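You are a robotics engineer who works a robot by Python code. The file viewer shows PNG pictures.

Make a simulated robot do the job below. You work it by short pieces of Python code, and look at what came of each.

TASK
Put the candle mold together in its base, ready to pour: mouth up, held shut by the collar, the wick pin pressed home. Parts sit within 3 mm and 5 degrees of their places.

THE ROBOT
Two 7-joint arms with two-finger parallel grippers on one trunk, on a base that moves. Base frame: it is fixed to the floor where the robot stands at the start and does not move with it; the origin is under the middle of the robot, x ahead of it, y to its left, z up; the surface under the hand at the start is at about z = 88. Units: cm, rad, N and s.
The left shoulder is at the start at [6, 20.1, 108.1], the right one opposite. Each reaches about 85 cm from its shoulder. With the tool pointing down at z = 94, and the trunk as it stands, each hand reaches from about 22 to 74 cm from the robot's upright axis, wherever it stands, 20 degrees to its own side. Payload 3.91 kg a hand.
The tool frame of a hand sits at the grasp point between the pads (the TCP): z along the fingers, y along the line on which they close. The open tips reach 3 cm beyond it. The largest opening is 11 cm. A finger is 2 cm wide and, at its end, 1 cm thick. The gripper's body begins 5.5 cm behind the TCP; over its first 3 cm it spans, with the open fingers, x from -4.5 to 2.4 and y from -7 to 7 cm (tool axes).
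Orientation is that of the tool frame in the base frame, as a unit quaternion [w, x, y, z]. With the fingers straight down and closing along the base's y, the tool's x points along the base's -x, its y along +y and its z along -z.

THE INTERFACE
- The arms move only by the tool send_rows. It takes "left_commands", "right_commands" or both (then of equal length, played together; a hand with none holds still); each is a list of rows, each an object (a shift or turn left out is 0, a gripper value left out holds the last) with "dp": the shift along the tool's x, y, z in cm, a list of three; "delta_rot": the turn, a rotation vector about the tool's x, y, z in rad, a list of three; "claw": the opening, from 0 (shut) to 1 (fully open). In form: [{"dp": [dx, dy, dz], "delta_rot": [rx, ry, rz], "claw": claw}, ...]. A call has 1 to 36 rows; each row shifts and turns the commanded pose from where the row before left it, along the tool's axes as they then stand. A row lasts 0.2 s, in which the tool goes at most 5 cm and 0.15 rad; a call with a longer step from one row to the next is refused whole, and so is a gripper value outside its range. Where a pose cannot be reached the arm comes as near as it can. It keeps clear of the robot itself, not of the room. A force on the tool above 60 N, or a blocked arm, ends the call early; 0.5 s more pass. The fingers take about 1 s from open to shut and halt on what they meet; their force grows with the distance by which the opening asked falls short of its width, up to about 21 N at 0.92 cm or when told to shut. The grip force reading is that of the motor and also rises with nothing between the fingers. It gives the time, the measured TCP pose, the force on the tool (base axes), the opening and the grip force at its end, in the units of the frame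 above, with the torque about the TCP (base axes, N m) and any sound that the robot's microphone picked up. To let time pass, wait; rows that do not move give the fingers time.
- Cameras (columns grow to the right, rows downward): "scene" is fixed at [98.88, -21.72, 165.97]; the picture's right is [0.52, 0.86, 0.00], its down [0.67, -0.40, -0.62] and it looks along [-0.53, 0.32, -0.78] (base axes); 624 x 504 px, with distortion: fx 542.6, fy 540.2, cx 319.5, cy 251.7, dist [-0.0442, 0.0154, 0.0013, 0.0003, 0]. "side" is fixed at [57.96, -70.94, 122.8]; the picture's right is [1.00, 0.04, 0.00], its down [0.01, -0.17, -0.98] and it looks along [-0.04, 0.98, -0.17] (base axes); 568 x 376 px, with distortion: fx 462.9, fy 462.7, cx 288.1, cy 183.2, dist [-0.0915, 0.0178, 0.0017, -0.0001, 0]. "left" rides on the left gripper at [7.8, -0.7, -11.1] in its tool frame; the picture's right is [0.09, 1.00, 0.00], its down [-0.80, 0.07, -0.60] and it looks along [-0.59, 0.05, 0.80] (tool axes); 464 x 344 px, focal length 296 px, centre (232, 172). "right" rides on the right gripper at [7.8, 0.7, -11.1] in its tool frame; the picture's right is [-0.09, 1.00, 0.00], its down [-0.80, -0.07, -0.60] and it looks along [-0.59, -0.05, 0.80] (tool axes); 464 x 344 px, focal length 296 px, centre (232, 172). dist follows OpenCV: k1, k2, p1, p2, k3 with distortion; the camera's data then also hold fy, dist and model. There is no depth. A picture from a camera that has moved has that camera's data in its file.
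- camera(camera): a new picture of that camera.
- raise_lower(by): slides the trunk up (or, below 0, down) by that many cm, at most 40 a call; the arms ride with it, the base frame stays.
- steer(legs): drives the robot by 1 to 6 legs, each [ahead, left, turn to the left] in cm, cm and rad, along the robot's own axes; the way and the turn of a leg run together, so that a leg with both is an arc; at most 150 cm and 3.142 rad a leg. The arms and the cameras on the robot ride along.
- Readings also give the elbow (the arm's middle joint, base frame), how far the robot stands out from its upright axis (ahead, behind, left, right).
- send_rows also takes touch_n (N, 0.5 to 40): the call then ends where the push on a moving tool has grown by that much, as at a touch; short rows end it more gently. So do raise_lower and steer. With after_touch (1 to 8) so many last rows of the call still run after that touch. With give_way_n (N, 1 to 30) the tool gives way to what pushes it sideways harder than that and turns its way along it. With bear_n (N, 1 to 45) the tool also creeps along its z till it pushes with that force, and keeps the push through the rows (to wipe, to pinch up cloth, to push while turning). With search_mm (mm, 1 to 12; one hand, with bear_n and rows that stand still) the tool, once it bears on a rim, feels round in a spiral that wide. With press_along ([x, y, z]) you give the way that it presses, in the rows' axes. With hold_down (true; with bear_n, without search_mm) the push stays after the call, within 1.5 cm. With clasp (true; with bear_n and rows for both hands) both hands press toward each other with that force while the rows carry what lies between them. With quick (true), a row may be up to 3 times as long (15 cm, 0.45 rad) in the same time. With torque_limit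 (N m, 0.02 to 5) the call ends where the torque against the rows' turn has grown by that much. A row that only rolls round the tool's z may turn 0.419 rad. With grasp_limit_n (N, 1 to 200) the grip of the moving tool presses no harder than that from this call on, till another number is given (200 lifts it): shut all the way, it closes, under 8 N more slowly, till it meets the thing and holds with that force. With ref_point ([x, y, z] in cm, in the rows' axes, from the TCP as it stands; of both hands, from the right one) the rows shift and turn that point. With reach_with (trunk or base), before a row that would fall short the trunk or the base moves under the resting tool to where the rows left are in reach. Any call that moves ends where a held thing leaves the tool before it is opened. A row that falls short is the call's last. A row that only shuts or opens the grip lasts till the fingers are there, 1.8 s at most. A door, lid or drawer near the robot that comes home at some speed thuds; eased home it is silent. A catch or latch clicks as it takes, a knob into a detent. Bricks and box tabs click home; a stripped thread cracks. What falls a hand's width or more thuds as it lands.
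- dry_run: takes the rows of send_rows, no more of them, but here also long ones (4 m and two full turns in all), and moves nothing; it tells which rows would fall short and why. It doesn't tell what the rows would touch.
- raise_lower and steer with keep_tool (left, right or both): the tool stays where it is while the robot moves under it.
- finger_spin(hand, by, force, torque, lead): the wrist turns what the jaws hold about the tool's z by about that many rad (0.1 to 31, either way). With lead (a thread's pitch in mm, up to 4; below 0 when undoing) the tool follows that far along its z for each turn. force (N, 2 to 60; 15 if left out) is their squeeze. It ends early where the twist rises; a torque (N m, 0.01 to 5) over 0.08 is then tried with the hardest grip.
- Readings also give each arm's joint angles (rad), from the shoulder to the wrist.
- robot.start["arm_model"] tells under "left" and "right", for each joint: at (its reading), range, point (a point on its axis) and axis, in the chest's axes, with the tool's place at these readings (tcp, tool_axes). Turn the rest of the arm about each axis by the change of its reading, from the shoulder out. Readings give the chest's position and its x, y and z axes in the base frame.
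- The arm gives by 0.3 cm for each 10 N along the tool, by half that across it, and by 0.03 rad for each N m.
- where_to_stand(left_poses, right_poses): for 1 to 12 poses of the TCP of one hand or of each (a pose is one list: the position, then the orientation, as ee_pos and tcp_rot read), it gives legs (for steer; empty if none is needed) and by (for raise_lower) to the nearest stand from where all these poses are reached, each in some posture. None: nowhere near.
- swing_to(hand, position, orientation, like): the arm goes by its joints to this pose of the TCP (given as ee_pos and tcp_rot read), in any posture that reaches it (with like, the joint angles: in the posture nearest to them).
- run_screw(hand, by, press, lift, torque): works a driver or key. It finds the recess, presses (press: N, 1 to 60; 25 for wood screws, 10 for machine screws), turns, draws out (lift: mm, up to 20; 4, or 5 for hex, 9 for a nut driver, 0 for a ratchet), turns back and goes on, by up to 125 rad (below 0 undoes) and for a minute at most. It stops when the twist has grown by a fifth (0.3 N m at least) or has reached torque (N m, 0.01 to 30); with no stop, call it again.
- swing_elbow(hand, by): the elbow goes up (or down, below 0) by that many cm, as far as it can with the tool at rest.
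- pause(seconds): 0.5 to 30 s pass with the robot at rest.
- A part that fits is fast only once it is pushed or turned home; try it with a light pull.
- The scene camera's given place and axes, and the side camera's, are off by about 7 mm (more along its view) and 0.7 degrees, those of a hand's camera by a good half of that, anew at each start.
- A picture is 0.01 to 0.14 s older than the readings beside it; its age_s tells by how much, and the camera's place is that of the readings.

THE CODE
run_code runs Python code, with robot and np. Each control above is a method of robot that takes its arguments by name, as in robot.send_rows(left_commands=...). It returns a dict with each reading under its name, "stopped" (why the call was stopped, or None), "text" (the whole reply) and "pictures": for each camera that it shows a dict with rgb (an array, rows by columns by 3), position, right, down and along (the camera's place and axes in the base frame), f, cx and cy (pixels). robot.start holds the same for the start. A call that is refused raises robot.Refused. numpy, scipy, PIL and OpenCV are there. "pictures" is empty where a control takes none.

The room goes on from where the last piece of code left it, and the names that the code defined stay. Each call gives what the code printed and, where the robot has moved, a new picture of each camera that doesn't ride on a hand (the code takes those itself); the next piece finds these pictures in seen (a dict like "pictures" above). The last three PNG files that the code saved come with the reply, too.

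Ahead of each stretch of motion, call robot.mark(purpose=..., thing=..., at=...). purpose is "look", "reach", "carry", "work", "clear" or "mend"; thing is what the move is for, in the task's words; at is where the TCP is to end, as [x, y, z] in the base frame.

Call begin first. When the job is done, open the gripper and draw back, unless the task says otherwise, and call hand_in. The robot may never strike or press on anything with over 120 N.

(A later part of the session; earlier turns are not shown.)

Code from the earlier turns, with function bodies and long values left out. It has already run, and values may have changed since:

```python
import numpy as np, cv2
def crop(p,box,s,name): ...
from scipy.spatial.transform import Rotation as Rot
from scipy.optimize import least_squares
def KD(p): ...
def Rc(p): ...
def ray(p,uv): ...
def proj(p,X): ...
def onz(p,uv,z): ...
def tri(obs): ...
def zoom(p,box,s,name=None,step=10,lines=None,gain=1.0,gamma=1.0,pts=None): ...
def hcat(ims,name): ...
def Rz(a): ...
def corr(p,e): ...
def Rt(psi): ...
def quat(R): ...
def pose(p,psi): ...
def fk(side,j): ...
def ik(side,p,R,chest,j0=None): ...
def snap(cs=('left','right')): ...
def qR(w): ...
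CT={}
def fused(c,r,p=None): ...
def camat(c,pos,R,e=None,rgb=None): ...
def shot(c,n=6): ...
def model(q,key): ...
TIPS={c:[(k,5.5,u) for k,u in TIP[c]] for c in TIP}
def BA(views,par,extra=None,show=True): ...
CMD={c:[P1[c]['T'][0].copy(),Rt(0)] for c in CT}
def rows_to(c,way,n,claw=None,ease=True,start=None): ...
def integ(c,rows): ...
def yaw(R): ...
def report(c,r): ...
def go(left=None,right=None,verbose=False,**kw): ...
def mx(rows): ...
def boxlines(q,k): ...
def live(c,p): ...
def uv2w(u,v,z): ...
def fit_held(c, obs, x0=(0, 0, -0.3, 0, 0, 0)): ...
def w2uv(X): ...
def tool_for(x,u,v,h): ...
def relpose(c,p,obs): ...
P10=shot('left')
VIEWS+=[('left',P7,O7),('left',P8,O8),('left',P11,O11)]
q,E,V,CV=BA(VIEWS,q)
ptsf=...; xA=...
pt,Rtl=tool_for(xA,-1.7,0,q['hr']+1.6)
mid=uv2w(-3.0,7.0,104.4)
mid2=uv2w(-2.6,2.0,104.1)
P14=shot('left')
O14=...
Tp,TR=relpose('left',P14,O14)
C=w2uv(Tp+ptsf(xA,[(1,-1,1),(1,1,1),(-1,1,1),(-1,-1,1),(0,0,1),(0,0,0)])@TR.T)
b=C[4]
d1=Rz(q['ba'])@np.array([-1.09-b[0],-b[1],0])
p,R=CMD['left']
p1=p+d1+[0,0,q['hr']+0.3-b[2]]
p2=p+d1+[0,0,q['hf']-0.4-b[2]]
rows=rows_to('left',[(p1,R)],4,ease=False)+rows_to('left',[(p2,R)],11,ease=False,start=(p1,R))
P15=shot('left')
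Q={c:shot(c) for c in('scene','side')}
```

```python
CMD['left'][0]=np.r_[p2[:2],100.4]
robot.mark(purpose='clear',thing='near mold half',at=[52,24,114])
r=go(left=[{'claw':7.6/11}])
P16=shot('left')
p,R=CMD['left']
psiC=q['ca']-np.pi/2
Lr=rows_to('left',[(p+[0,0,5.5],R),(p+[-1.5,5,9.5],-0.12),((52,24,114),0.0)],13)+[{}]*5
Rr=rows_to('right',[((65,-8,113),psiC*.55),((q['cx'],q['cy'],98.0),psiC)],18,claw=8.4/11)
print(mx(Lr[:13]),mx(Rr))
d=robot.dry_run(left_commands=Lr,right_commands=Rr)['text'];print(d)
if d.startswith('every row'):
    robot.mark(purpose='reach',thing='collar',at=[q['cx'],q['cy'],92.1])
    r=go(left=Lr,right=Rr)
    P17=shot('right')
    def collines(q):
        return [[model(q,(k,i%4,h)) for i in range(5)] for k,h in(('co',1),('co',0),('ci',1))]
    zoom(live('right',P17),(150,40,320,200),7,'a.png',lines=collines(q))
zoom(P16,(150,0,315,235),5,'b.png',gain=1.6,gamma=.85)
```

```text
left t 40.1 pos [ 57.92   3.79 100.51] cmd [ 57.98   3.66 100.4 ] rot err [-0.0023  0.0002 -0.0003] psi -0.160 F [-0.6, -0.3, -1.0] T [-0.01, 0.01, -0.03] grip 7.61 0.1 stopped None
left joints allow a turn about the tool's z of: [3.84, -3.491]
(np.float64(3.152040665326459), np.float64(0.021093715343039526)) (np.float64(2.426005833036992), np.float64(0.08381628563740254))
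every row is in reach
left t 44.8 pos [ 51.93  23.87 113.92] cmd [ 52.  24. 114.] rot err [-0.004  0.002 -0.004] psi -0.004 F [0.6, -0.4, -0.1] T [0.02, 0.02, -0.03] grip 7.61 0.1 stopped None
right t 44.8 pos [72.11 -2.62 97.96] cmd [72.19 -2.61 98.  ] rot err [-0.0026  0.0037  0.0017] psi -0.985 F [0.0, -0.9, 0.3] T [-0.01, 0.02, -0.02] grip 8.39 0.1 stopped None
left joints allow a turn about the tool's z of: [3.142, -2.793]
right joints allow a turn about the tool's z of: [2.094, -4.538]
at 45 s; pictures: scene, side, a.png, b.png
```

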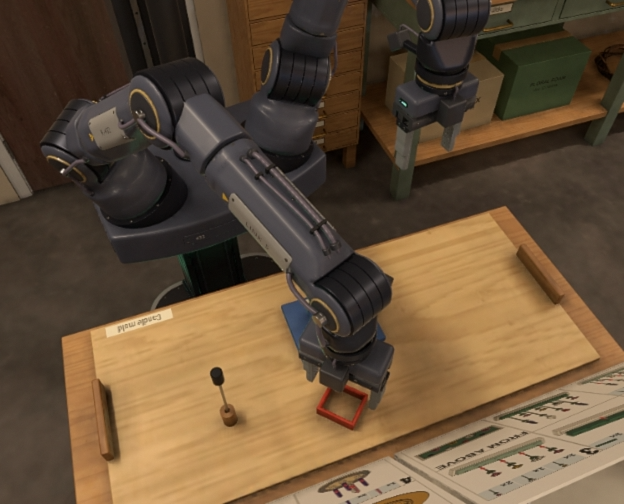

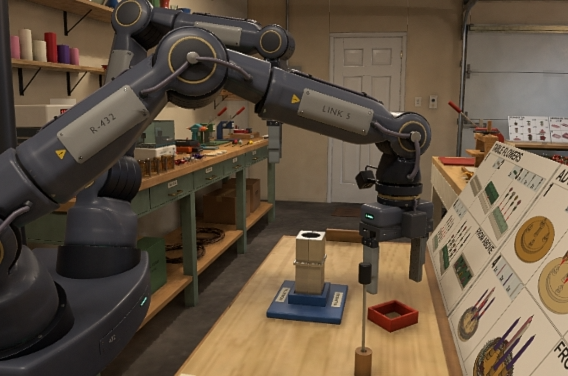

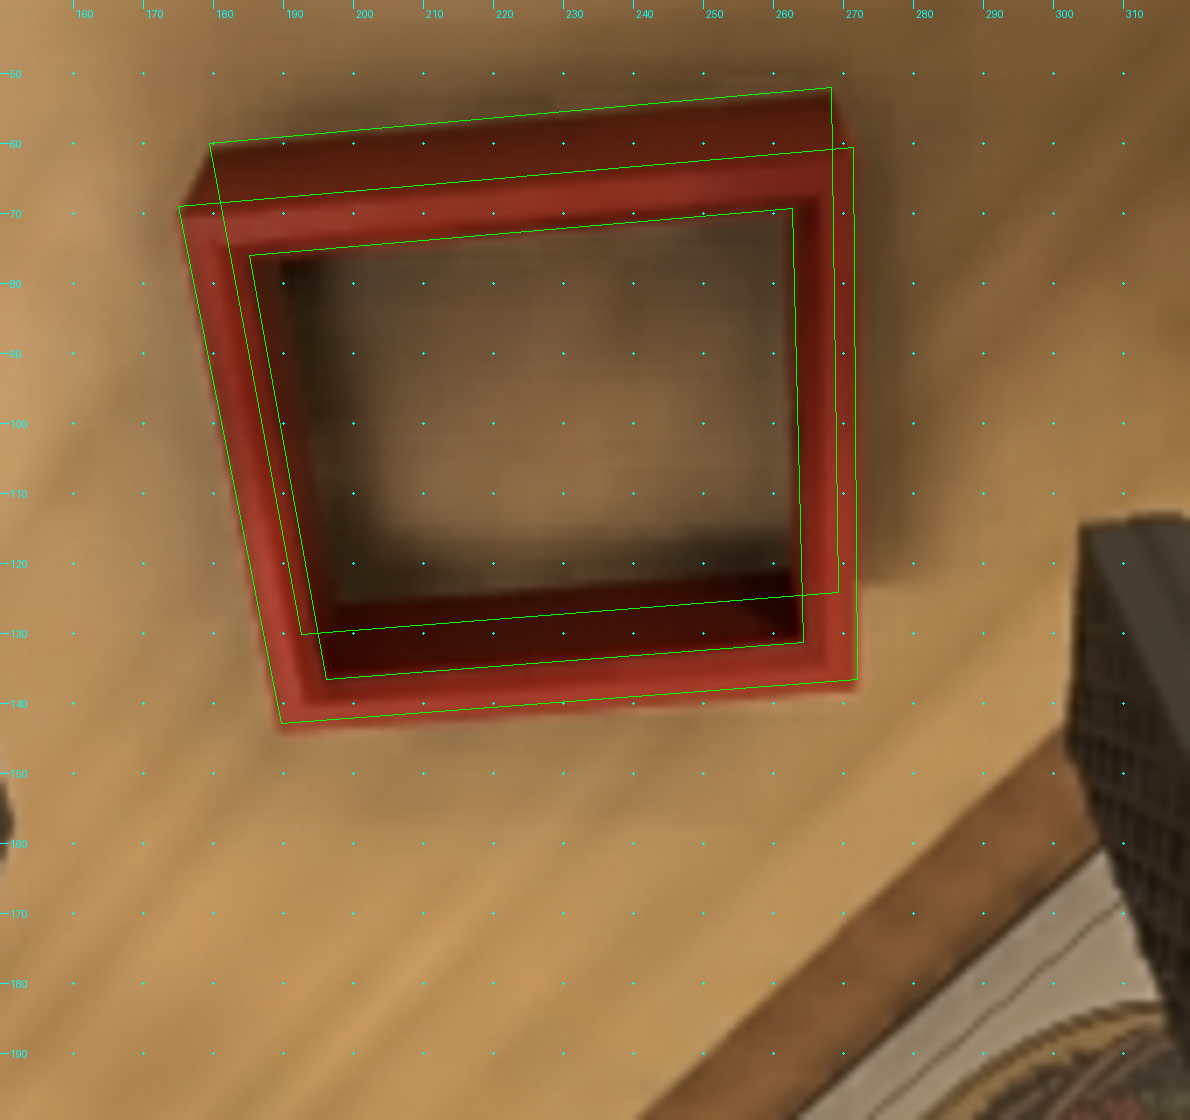

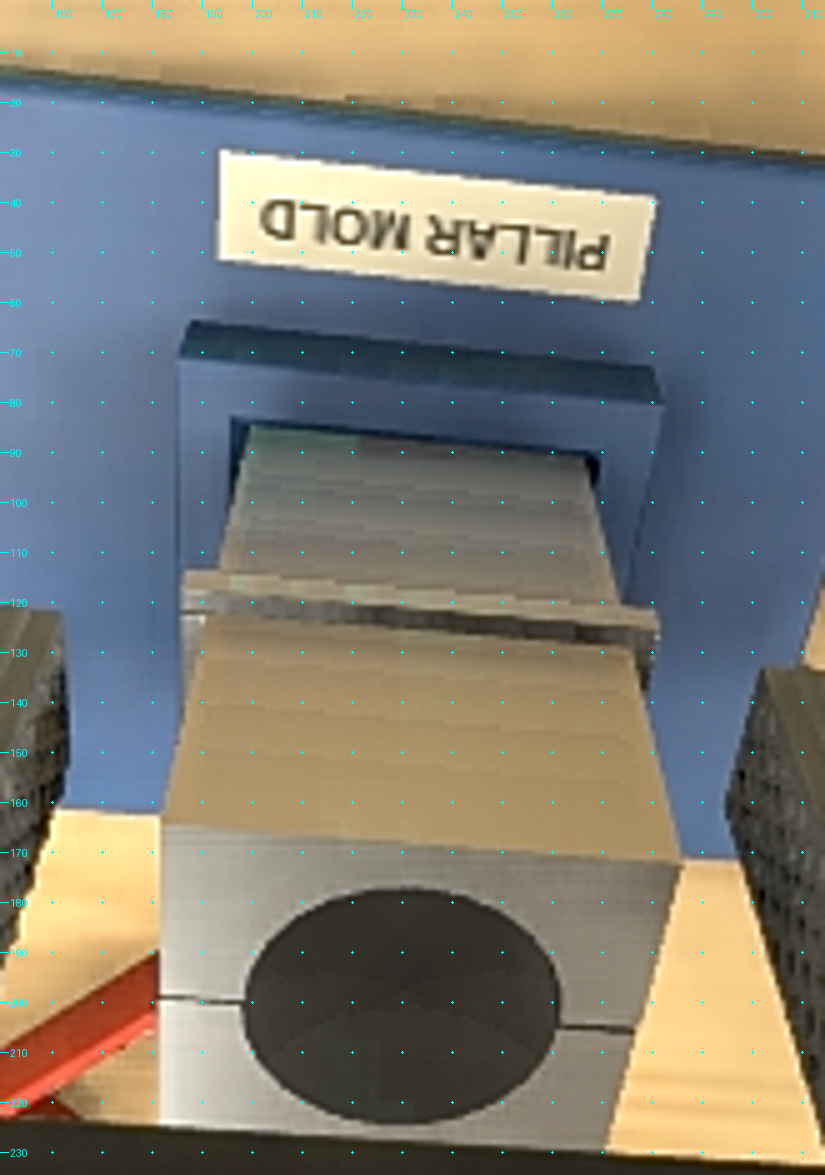

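```python
P17=shot('right',12)
zoom(P17,(168,45,282,152),11,'a.png',gain=1.8,gamma=.7)
Q={c:shot(c,12) for c in('scene','side')}
hcat([zoom(Q['side'],(362,292,424,338),14,gain=1.6,gamma=.7),zoom(Q['scene'],(310,380,374,436),12,gain=1.6,gamma=.7)],'b.png')
hcat([zoom(P17,(115,118,165,180),10,gain=1.6),zoom(P17,(292,105,340,165),10,gain=1.6)],'c.png')
```

```text
at 45 s; pictures: a.png, b.png, c.png
```

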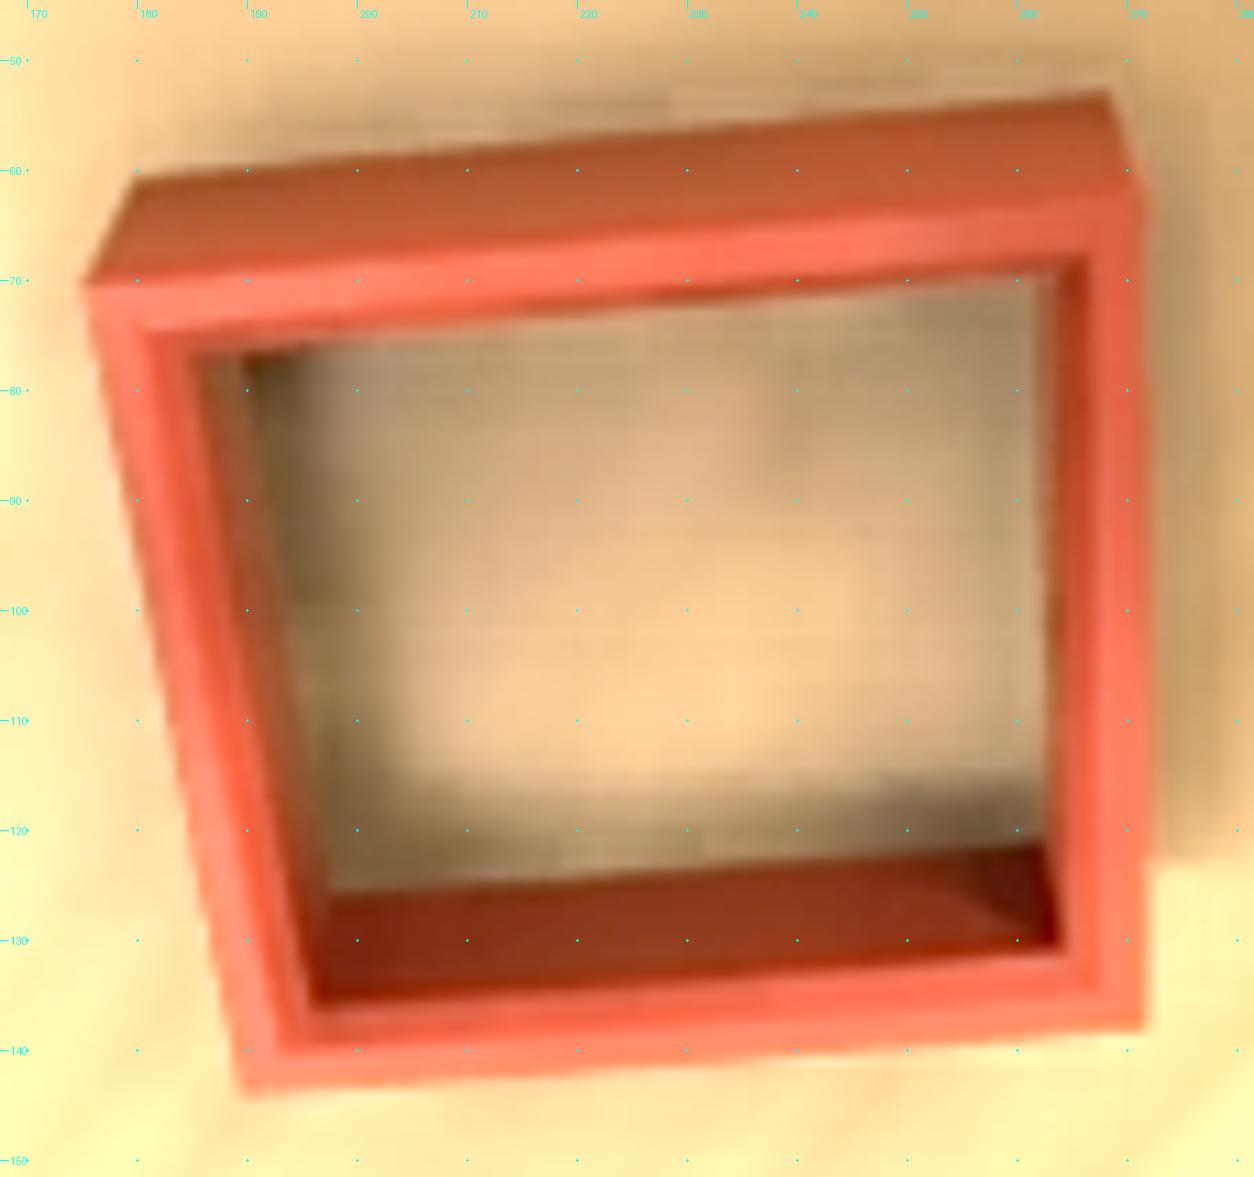

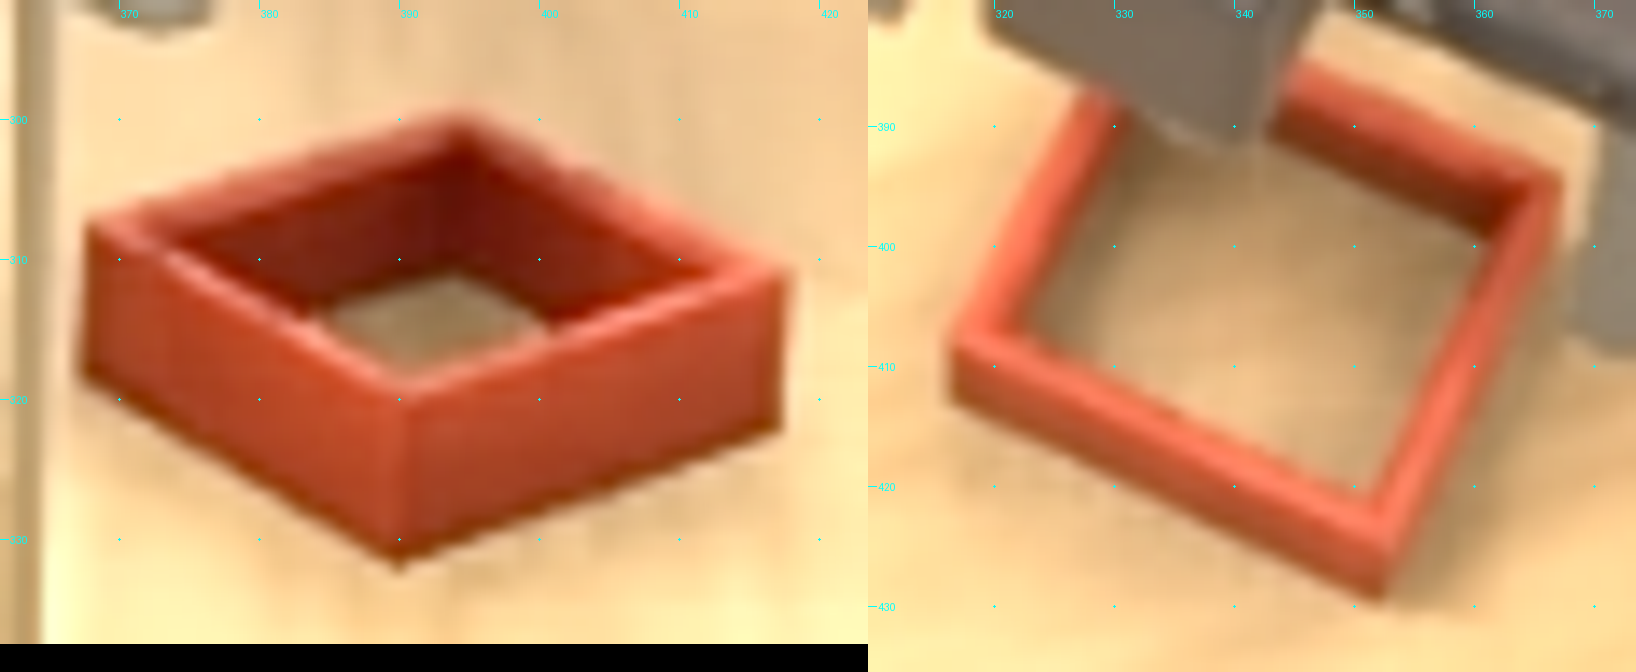

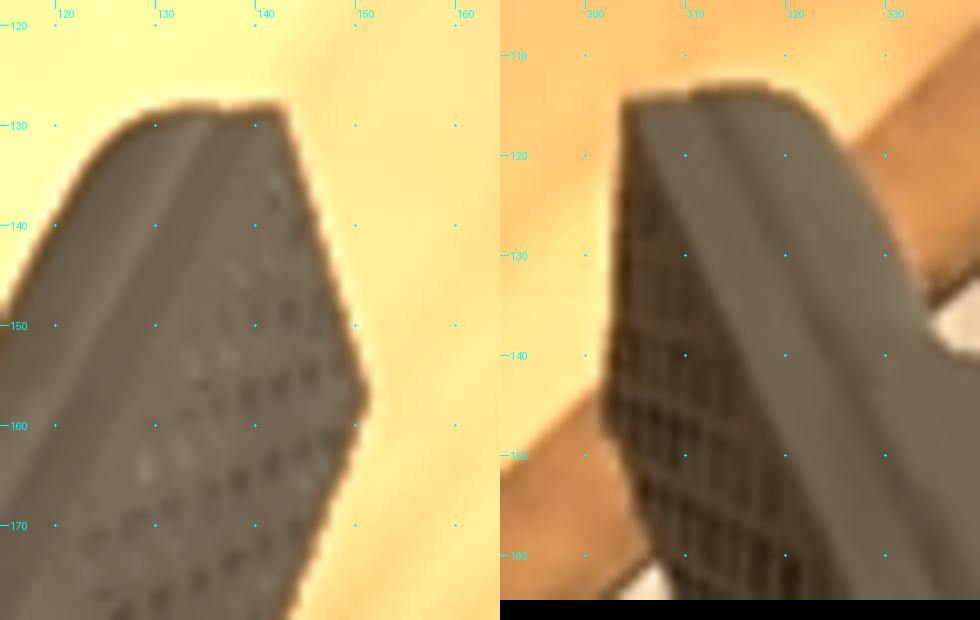

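```python
_m2=model
def model(q,key):
    k=key[0]
    if k in('ci','ce','cb'):
        s=[(-1,1),(1,1),(1,-1),(-1,-1)][key[1]]
        w=q['cwc'] if k=='ce' else 0;h={'ci':q['ch']-q['cc'],'ce':q['ch'],'cb':q['cb']}[k]
        return np.array([q['cx'],q['cy'],q['z0']])+Rz(q['ca'])@[s[0]*(q['ci']+w),s[1]*(q['ci2']+w),h]
    return _m2(q,key)
q.update(cc=.2,cwc=.2,cb=.2)
O17=[(('co',0,0),(179.7,60.6)),(('co',1,0),(268.3,52.7)),(('co',0,1),(175,70.1)),(('co',1,1),(271.6,62)),(('co',2,1),(272,138.2)),(('co',3,1),(189.3,144.4)),
 (('ce',0),(180.5,74.7)),(('ce',1),(266.5,67.5)),(('ce',2),(267.6,134.5)),(('ce',3),(192.8,140.4)),(('ci',0),(184.5,76.5)),(('ci',3),(195.8,136.2)),(('ci',2),(264.2,131)),(('ci',1),(263.3,69.3)),(('cb',3),(197.4,125.7)),(('cb',2),(262.5,121.3))]
O10=[(('co',3,1),(156.6,192.7)),(('co',0,1),(193.3,169.6)),(('co',1,1),(230,207.8)),(('co',1,0),(231.7,196)),(('co',3,0),(162,181.7)),(('ci',2),(194,220.7)),(('cb',2),(197,211.5)),(('ci',3),(164,192.7))]
VIEWS+=[('right',P17,O17),('left',P10,O10),('left',P14,O14)]
VIEWS[1][2].append((('cb',1),(394,310.8)))
TIPS['right']+=[((1,-1),4.2,(143,127.9)),((-1,-1),4.2,(151.6,157.6)),((1,1),4.2,(303.7,114.3)),((-1,1),4.2,(301.7,146.2))]
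q,E,V,CV=BA(VIEWS,q)
```

```text
z0=88.901(0.209) bx=59.151(0.045) by=3.498(0.036) ba=-0.166(0.002) bi_u=2.147(0.021) bi_v=2.462(0.023) bo_u=3.091(0.014) bo_v=3.379(0.013) hp=1.191(0.039) hr=2.708(0.046) hf=1.108(0.072) l1=3.970(0.016) l2=5.425(0.019) lv=3.036(0.012) ax=60.944(0.048) ay=18.869(0.043) aa=0.451(0.005) Bx=76.548(0.056) By=23.320(0.055) Ba=0.906(0.005) W=4.784(0.021) T=2.095(0.019) H=10.984(0.044) cx=72.175(0.050) cy=-2.610(0.043) ca=0.582(0.002) co=2.934(0.014) co2=2.632(0.014) ci=2.438(0.015) ci2=2.139(0.016) ch=1.948(0.035) px=65.653(0.070) py=-17.918(0.071) ph=3.410(0.067) kx=65.416(0.075) ky=-17.643(0.073) kh=14.750(0.076) cham=0.128(0.048) cw=0.169(0.022) fw=0.954(0.012) ft=2.979(0.199) fo=0.039(0.029) cc=0.218(0.037) cwc=0.192(0.016) cb=0.180(0.055)
{'scene': [-0.0671, -0.0877, -0.258, -0.0056, 0.0123, 0.0122], 'side': [0.0844, 0.0415, 0.0696, -0.0022, -0.0032, 0.0042], 'left': [-0.0097, -0.6021, -0.8217, 0.0142, -0.0039, 0.001], 'right': [0.34, -0.1881, -0.1065, 0.002, -0.0041, -0.003]}
rms 0.5284736450373415
    1 side ('rit', 1, -1) [-1.2  0.7]
2 left pose corr [ 0.039 -0.018  0.111  0.    -0.    -0.   ]
3 right pose corr [ 0.059  0.033  0.034  0.    -0.    -0.   ]
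4 left pose corr [-0.008  0.051  0.036  0.    -0.     0.   ]
5 right pose corr [-0.01   0.006 -0.025 -0.     0.     0.   ]
6 left pose corr [-0.004  0.014 -0.03   0.    -0.     0.   ]
7 left pose corr [ 0.038  0.004  0.041  0.    -0.     0.   ]
8 left pose corr [ 0.005 -0.012  0.006  0.    -0.    -0.   ]
9 left pose corr [-0.064 -0.033 -0.02  -0.     0.    -0.   ]
10 left pose corr [-0.008 -0.062 -0.042  0.    -0.     0.   ]
11 right pose corr [-0.026  0.035 -0.04   0.     0.     0.   ]
12 left pose corr [-0.006  0.032 -0.041  0.     0.     0.   ]
13 left pose corr [-0.012 -0.064  0.006 -0.     0.     0.   ]
at 45 s; pictures: none, as the robot has not moved
```

```python
psiC=q['ca']-np.pi/2
off=CMD['right'][0]-(P17['T'][0]+V[11][:3]);print(off)
zgC=q['z0']+q['ft']+0.4
rows=rows_to('right',[(np.array([q['cx'],q['cy'],zgC])+off*.6,psiC)],6)+[{'claw':0.0}]
r=go(right=rows)
P18=shot('right',8)
zoom(P18,(150,70,310,215),8,'a.png',gain=1.6,gamma=.75)
```

```text
[ 0.12244521 -0.01386171  0.07038314]
right t 47.6 pos [72.15 -2.72 92.36] cmd [72.25 -2.62 92.32] rot err [-0.0026  0.0037  0.0037] psi -0.985 F [-0.7, 0.5, 1.9] T [-0.09, 0.02, 0.02] grip 5.8 20.7 stopped None
right joints allow a turn about the tool's z of: [2.094, -4.712]
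at 48 s; pictures: scene, side, a.png
```

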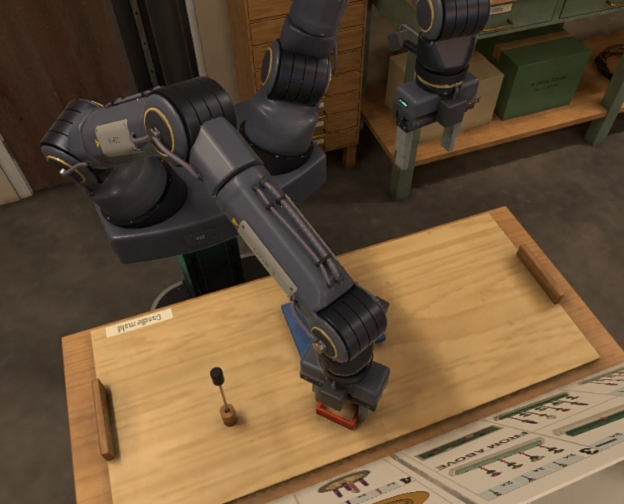

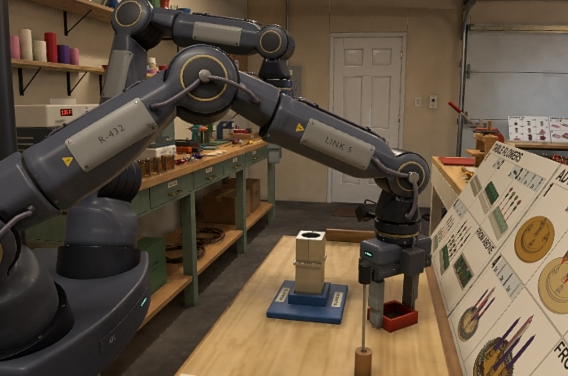

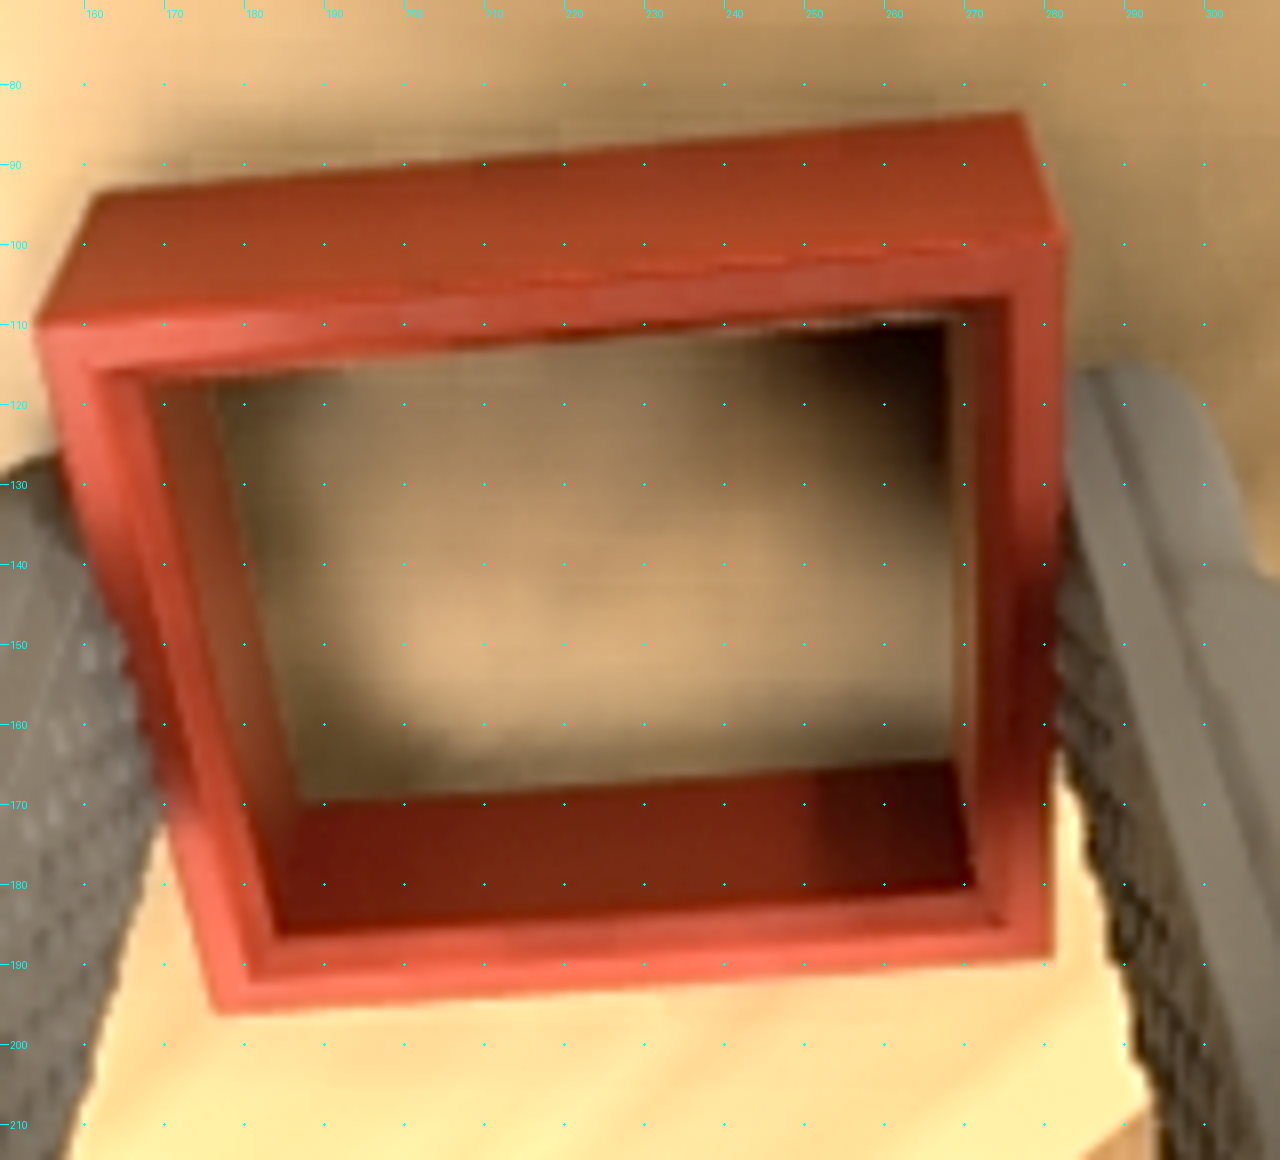

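```python
def colpts(x,keys):
    # collar in tool axes, origin at bottom centre; key (kind,sx,sy)
    o=[]
    for k,sx,sy in keys:
        a,b,h={'ob':(q['co2'],q['co'],0),'ot':(q['co2'],q['co'],q['ch']),'it':(q['ci2'],q['ci'],q['ch']-q['cc']),'ib':(q['ci2'],q['ci'],q['cb']),'e':(q['ci2']+q['cwc'],q['ci']+q['cwc'],q['ch'])}[k]
        o.append([sx*a,sy*b,-h])
    return np.array(o)@Rot.from_rotvec(x[3:]).as_matrix().T+x[:3]
def fit_col(obs):
    cam=corr(CT['right'],E['right'])
    s=least_squares(lambda x:(proj(cam,colpts(x,[k for k,_ in obs]))-np.array([u for _,u in obs])).ravel(),[0,0,3.4,0,0,0])
    print('collar bottom centre',np.round(s.x[:3],2),'rot',np.round(s.x[3:],4),np.round(s.fun,1));return s.x
OC=[(('ob',1,-1),(161.2,93.4)),(('ob',1,1),(277,83.2)),(('ot',1,-1),(153.4,110)),(('ot',1,1),(283.2,99.3)),(('ot',-1,1),(281.2,189.2)),(('ot',-1,-1),(176.2,196.4)),(('it',-1,-1),(183.8,186.7)),(('it',-1,1),(271.5,180.4)),(('ib',-1,-1),(187,169.8)),(('ib',-1,1),(268.7,164.4))]
xC=fit_col(OC)
zM=q['z0']+q['hf']+q['H']
def tool_for_col(x,u,v,z):
    Rtool=Rt(q['ba'])@Rot.from_rotvec(x[3:]).as_matrix().T
    return uv2w(u,v,z)-Rtool@x[:3],Rtool
pt,Rtl=tool_for_col(xC,0,0,zM+1.5);print(pt)
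p,R=CMD['right']
rows=rows_to('right',[(p+[0,0,4],R),((70.5,-1.9,104.5),psiC+.22),((65,0.8,107.6),psiC+.58),(pt,Rtl)],20)+[{}]
print(mx(rows[:-1]))
d=robot.dry_run(right_commands=rows)['text'];print(d)
if d.startswith('every row'):
    robot.mark(purpose='carry',thing='collar',at=(pt-[0,0,5.5]).tolist())
    r=go(right=rows)
    P19=shot('right',8)
    zoom(P19,(140,0,320,215),6,'a.png',gain=1.5,gamma=.8)
    Q={c:shot(c,8) for c in('scene','side','left')}
    hcat([zoom(Q['side'],(275,195,345,315),9,gain=1.2),zoom(Q['scene'],(290,250,380,350),9,gain=1.4)],'b.png')
```

```text
collar bottom centre [-0.05 -0.02  3.4 ] rot [0.0026 0.0073 0.0031] [-0.  -0.1  0.3  0.3 -0.  -0.  -0.2 -0.  -0.  -0.  -0.   0.1  0.  -0.1
  0.2  0.  -0.   0.2 -0.1 -0.3]
[ 59.07700403   3.51916619 105.89653884]
(np.float64(1.9383723418493737), np.float64(0.08527942721403185))
every row is in reach
right t 51.8 pos [ 58.98   3.47 105.77] cmd [ 59.08   3.52 105.9 ] rot err [-0.0017  0.0036 -0.0009] psi -0.164 F [0.4, -0.2, -0.3] T [0.0, 0.02, 0.01] grip 5.8 21.2 stopped None
right joints allow a turn about the tool's z of: [2.967, -4.189]
at 52 s; pictures: scene, side, a.png, b.png
```

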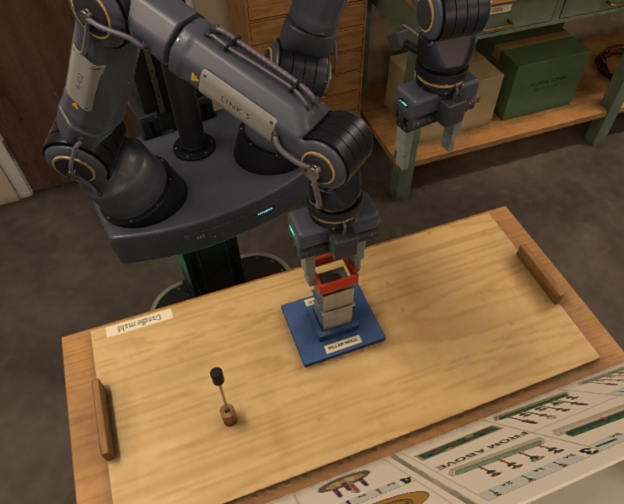

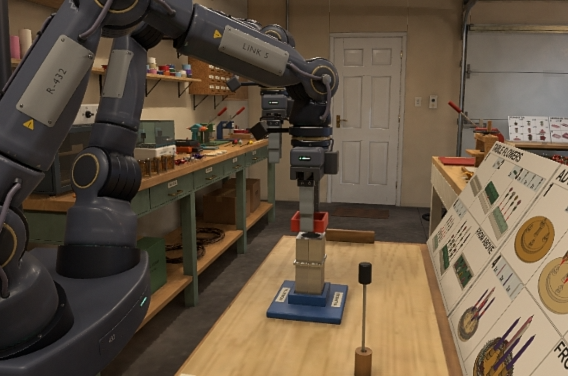

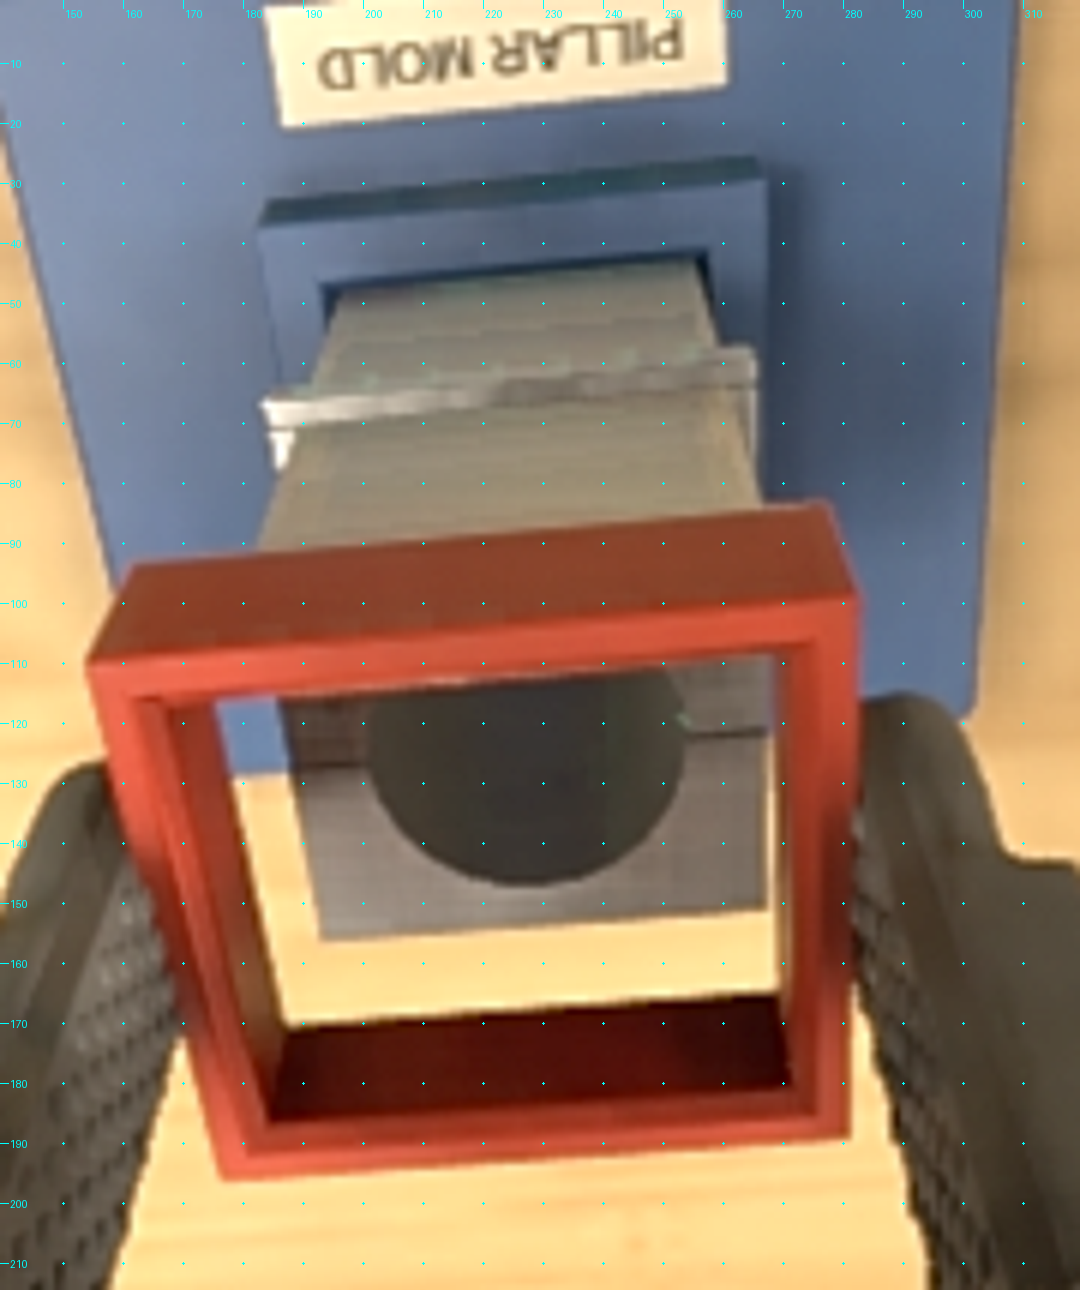

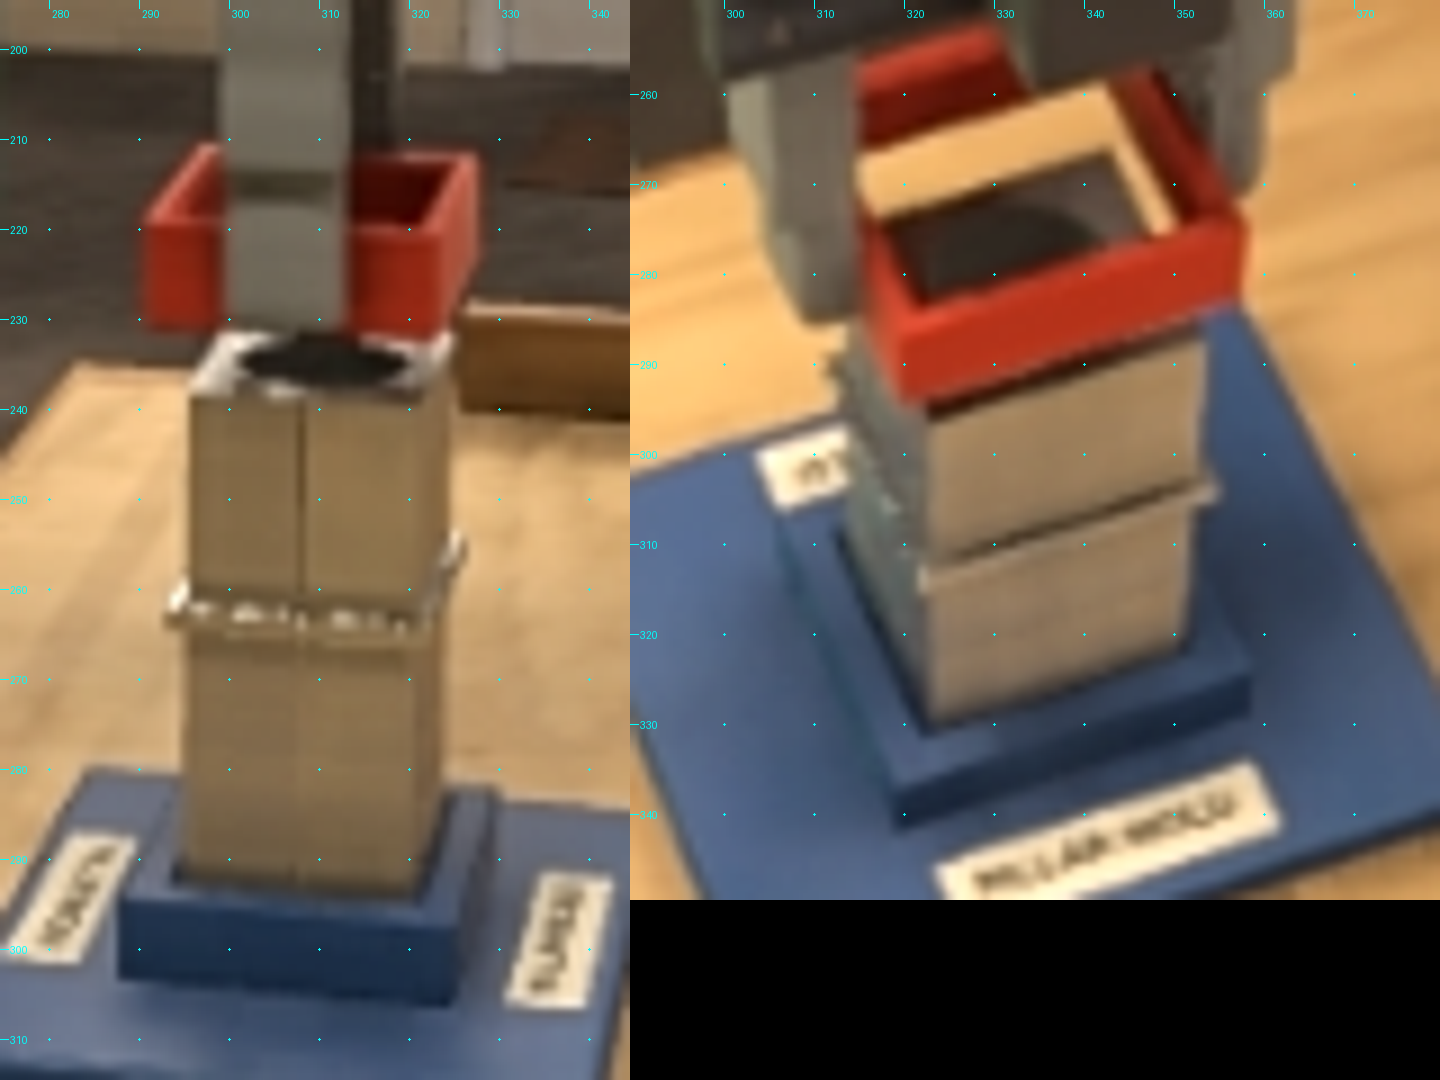

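```python
_m3=model
def model(q,key):
    if key[0]=='mt': return np.array([q['bx'],q['by'],q['z0']])+Rz(q['ba'])@[key[1]*(q['T']+.04),key[2]*q['W']/2,q['hf']+q['H']]
    return _m3(q,key)
O19=[(('mt',1,-1),(192.8,156.2)),(('mt',1,1),(267,150.9)),(('mt',0,-1),(188.2,127.7)),(('mt',0,1),(267.2,121.7)),(('lab',-1,-1),(186.3,21)),(('lab',-1,1),(260.8,13.6)),(('rob',-1,-1),(183.8,32.7)),(('rob',-1,1),(265.2,25.3)),(('rot',-1,-1),(182.5,37.3)),(('rot',-1,1),(267.5,29.2)),(('rie',-1,-1),(192.5,47)),(('rie',-1,1),(257.6,41))]
Tp,TR=relpose('right',P19,O19)
keys=[('ob',1,-1),('ob',1,1),('ob',-1,1),('ob',-1,-1),('ob',0,0)]
C=w2uv(Tp+colpts(xC,keys)@TR.T);print(np.round(C,2), q['hf']+q['H'])
SD=corr(Q['side'],E['side']);S=corr(Q['scene'],E['scene'])
print(proj(SD,Tp+colpts(xC,[('ob',1,-1),('ob',-1,-1),('ot',1,-1),('ot',-1,-1),('ot',-1,1)])@TR.T))
print(proj(SD,[model(q,k) for k in[('mt',-1,-1),('mt',0,-1),('mt',1,-1),('mt',1,1)]]))
print(proj(S,Tp+colpts(xC,[('ob',-1,-1),('ob',-1,1),('ot',-1,-1),('ot',-1,1)])@TR.T))
print(proj(S,[model(q,k) for k in[('mt',1,-1),('mt',1,1),('mt',-1,1)]]))
```

```text
corr [-0.026 -0.01  -0.005 -0.    -0.001  0.   ] res [ 0.4  0.5  0.5  0.3 -0.7 -0.4 -0.1 -0.7  0.1  0.1 -0.   0.3  0.4  0.3
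 -0.   0.1 -0.6 -0.  -0.5  0.1  0.3 -0.3  0.2 -0.3]
[[-2.79 -3.08 13.56]
 [-2.79  2.79 13.54]
 [ 2.48  2.79 13.53]
 [ 2.47 -3.08 13.55]
 [-0.16 -0.14 13.55]] 12.092227111131969
[[290.50666136 230.50553289]
 [323.09908166 232.51981069]
 [290.60053375 218.72325739]
 [323.35431781 220.58627011]
 [327.80427455 212.16163945]]
[[295.26467076 238.3362555 ]
 [308.26028386 239.15929227]
 [321.39384971 239.98432339]
 [325.10848318 231.95323376]]
[[319.49892804 294.66007685]
 [357.51653716 282.88090025]
 [319.50829086 286.77345633]
 [358.27591752 274.89560913]]
[[323.14014666 297.15816139]
 [353.59442257 287.61433073]
 [342.60194952 266.10050491]]
at 52 s; pictures: none, as the robot has not moved
```

```python
d1=Rz(q['ba'])@np.array([0.18,0.135,0])
p,R=CMD['right']
p1=p+d1+[0,0,-1.0];p2=p+d1+[0,0,-2.2];p3=p+d1+[0,0,-5.9]
rows=rows_to('right',[(p1,R)],3,ease=False)+rows_to('right',[(p2,R)],6,ease=False,start=(p1,R))+rows_to('right',[(p3,R)],10,ease=False,start=(p2,R))
r=go(right=rows,touch_n=6)
print('expected seat z',105.8-5.45)
P20=shot('right',8)
Q={c:shot(c,8) for c in('scene','side')}
hcat([zoom(P20,(140,0,320,235),4,gain=1.5,gamma=.8),zoom(Q['side'],(275,205,345,315),9,gain=1.2)],'a.png')
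```

```text
right t 56.2 pos [ 59.13   3.43 100.49] cmd [ 59.13   3.43 100.49] rot err [-0.0016  0.0056 -0.0029] psi -0.166 F [0.1, -0.6, 0.9] T [-0.01, 0.05, -0.02] grip 5.8 21.1 stopped stopped in row 19 (right hand): the force on the tool changed by as much as was asked; the commanded pose now lies on the row's line, as far along as the tool got
right joints allow a turn about the tool's z of: [2.967, -4.189]
stopped in row 19 (right hand): the force on the tool changed by as much as was asked; the commanded pose now lies on the row's line, as far along as the tool got
expected seat z 100.35
at 56 s; pictures: scene, side, a.png
```

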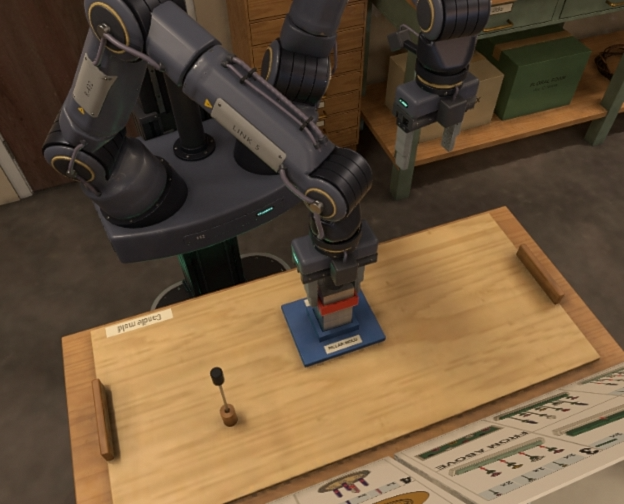

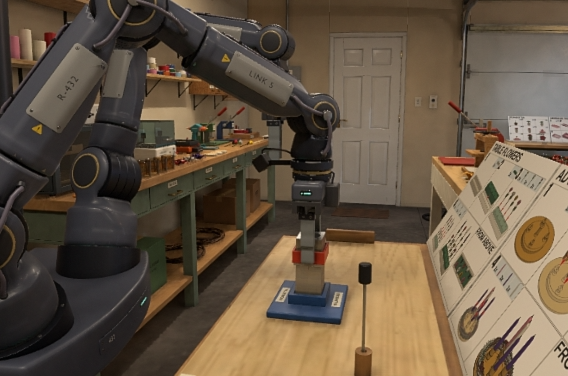

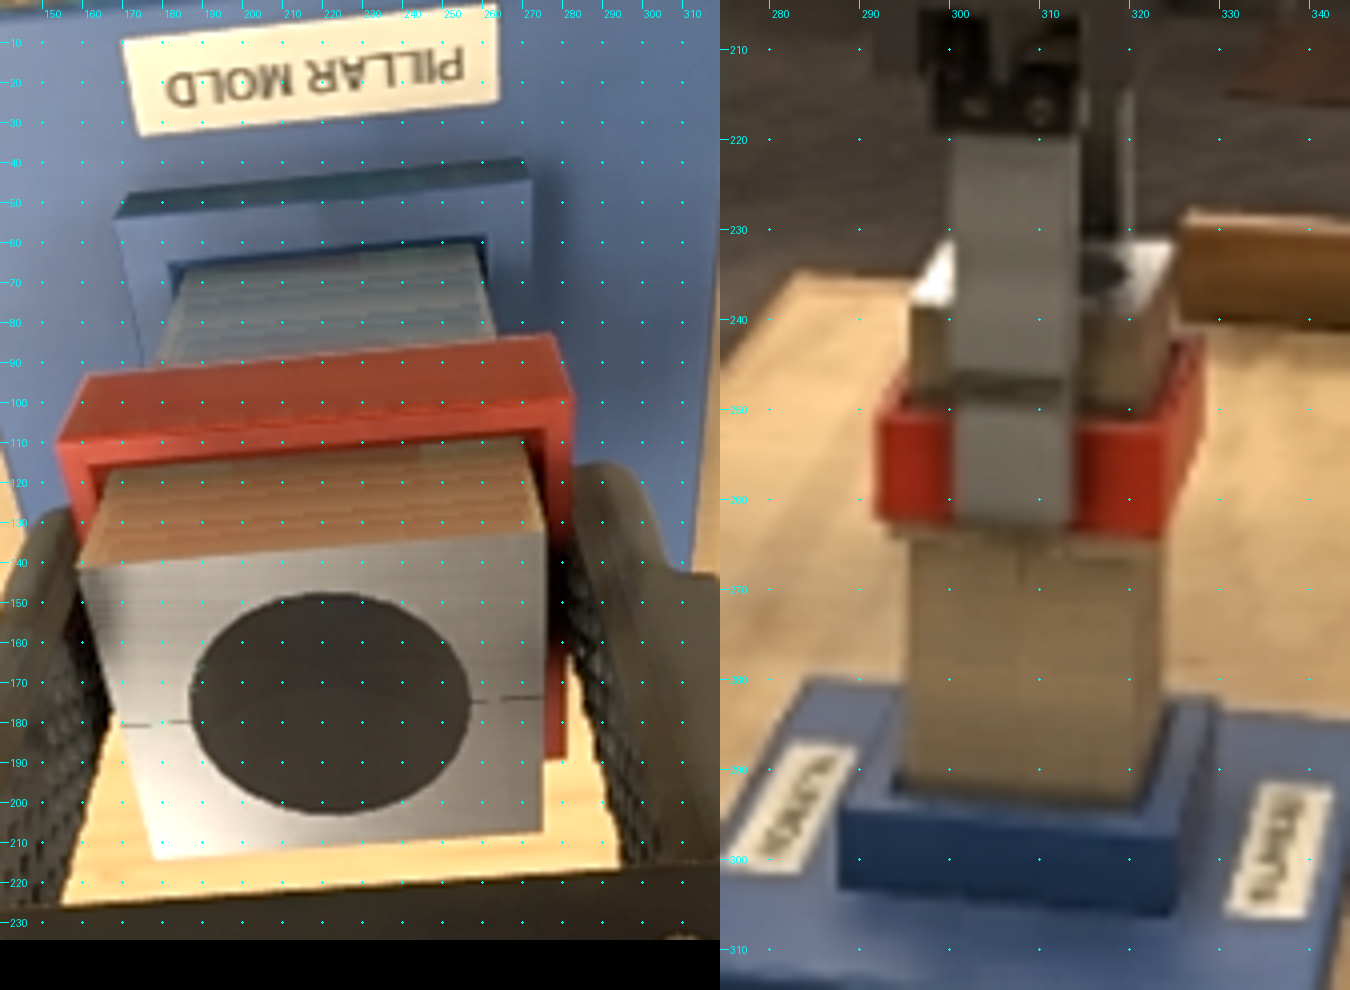

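```python
CMD['right'][0]=np.r_[p3[:2],100.5]
robot.mark(purpose='clear',thing='collar',at=[59.2,3.6,107])
r=go(right=[{'claw':8.2/11}])
P21=shot('right',8)
p,R=CMD['right']
zK=q['z0']+q['kh'];psiP=0.68
rows=rows_to('right',[(p+[0,0,5.2],R),((60.5,-1.5,109.3),-0.02),((q['kx'],q['ky'],zK+5.0),psiP)],17)
for w in rows[8:]: w['claw']=4.0/11
print(mx(rows))
d=robot.dry_run(right_commands=rows)['text'];print(d)
if d.startswith('every row'):
    robot.mark(purpose='reach',thing='wick pin',at=[q['kx'],q['ky'],zK+1.3])
    r=go(right=rows)
    P22=shot('right',8)
    zoom(live('right',P22),(170,20,290,180),7,'a.png',pts=[model(q,('kt',)),model(q,('ph',))],gain=1.5,gamma=.8)
    Q={c:shot(c,8) for c in('scene','side')}
    hcat([zoom(Q['side'],(275,205,385,376),6,gain=1.2),zoom(Q['scene'],(290,255,380,350),9,gain=1.3)],'b.png')
```

```text
right t 57.2 pos [ 59.2    3.57 100.62] cmd [ 59.28   3.62 100.5 ] rot err [-0.0036  0.0058 -0.0029] psi -0.166 F [-0.1, 0.1, 0.7] T [0.0, -0.01, 0.01] grip 8.2 0.1 stopped None
right joints allow a turn about the tool's z of: [2.967, -4.189]
(np.float64(2.4632712250588518), np.float64(0.0989698055530975))
every row is in reach
right t 61.0 pos [ 65.41 -17.75 108.7 ] cmd [ 65.42 -17.64 108.65] rot err [-0.0019 -0.0007  0.0034] psi 0.683 F [0.5, -1.2, 0.4] T [0.0, 0.02, 0.05] grip 3.94 0.0 stopped None
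right joints allow a turn about the tool's z of: [4.189, -2.793]
at 61 s; pictures: scene, side, a.png, b.png
```

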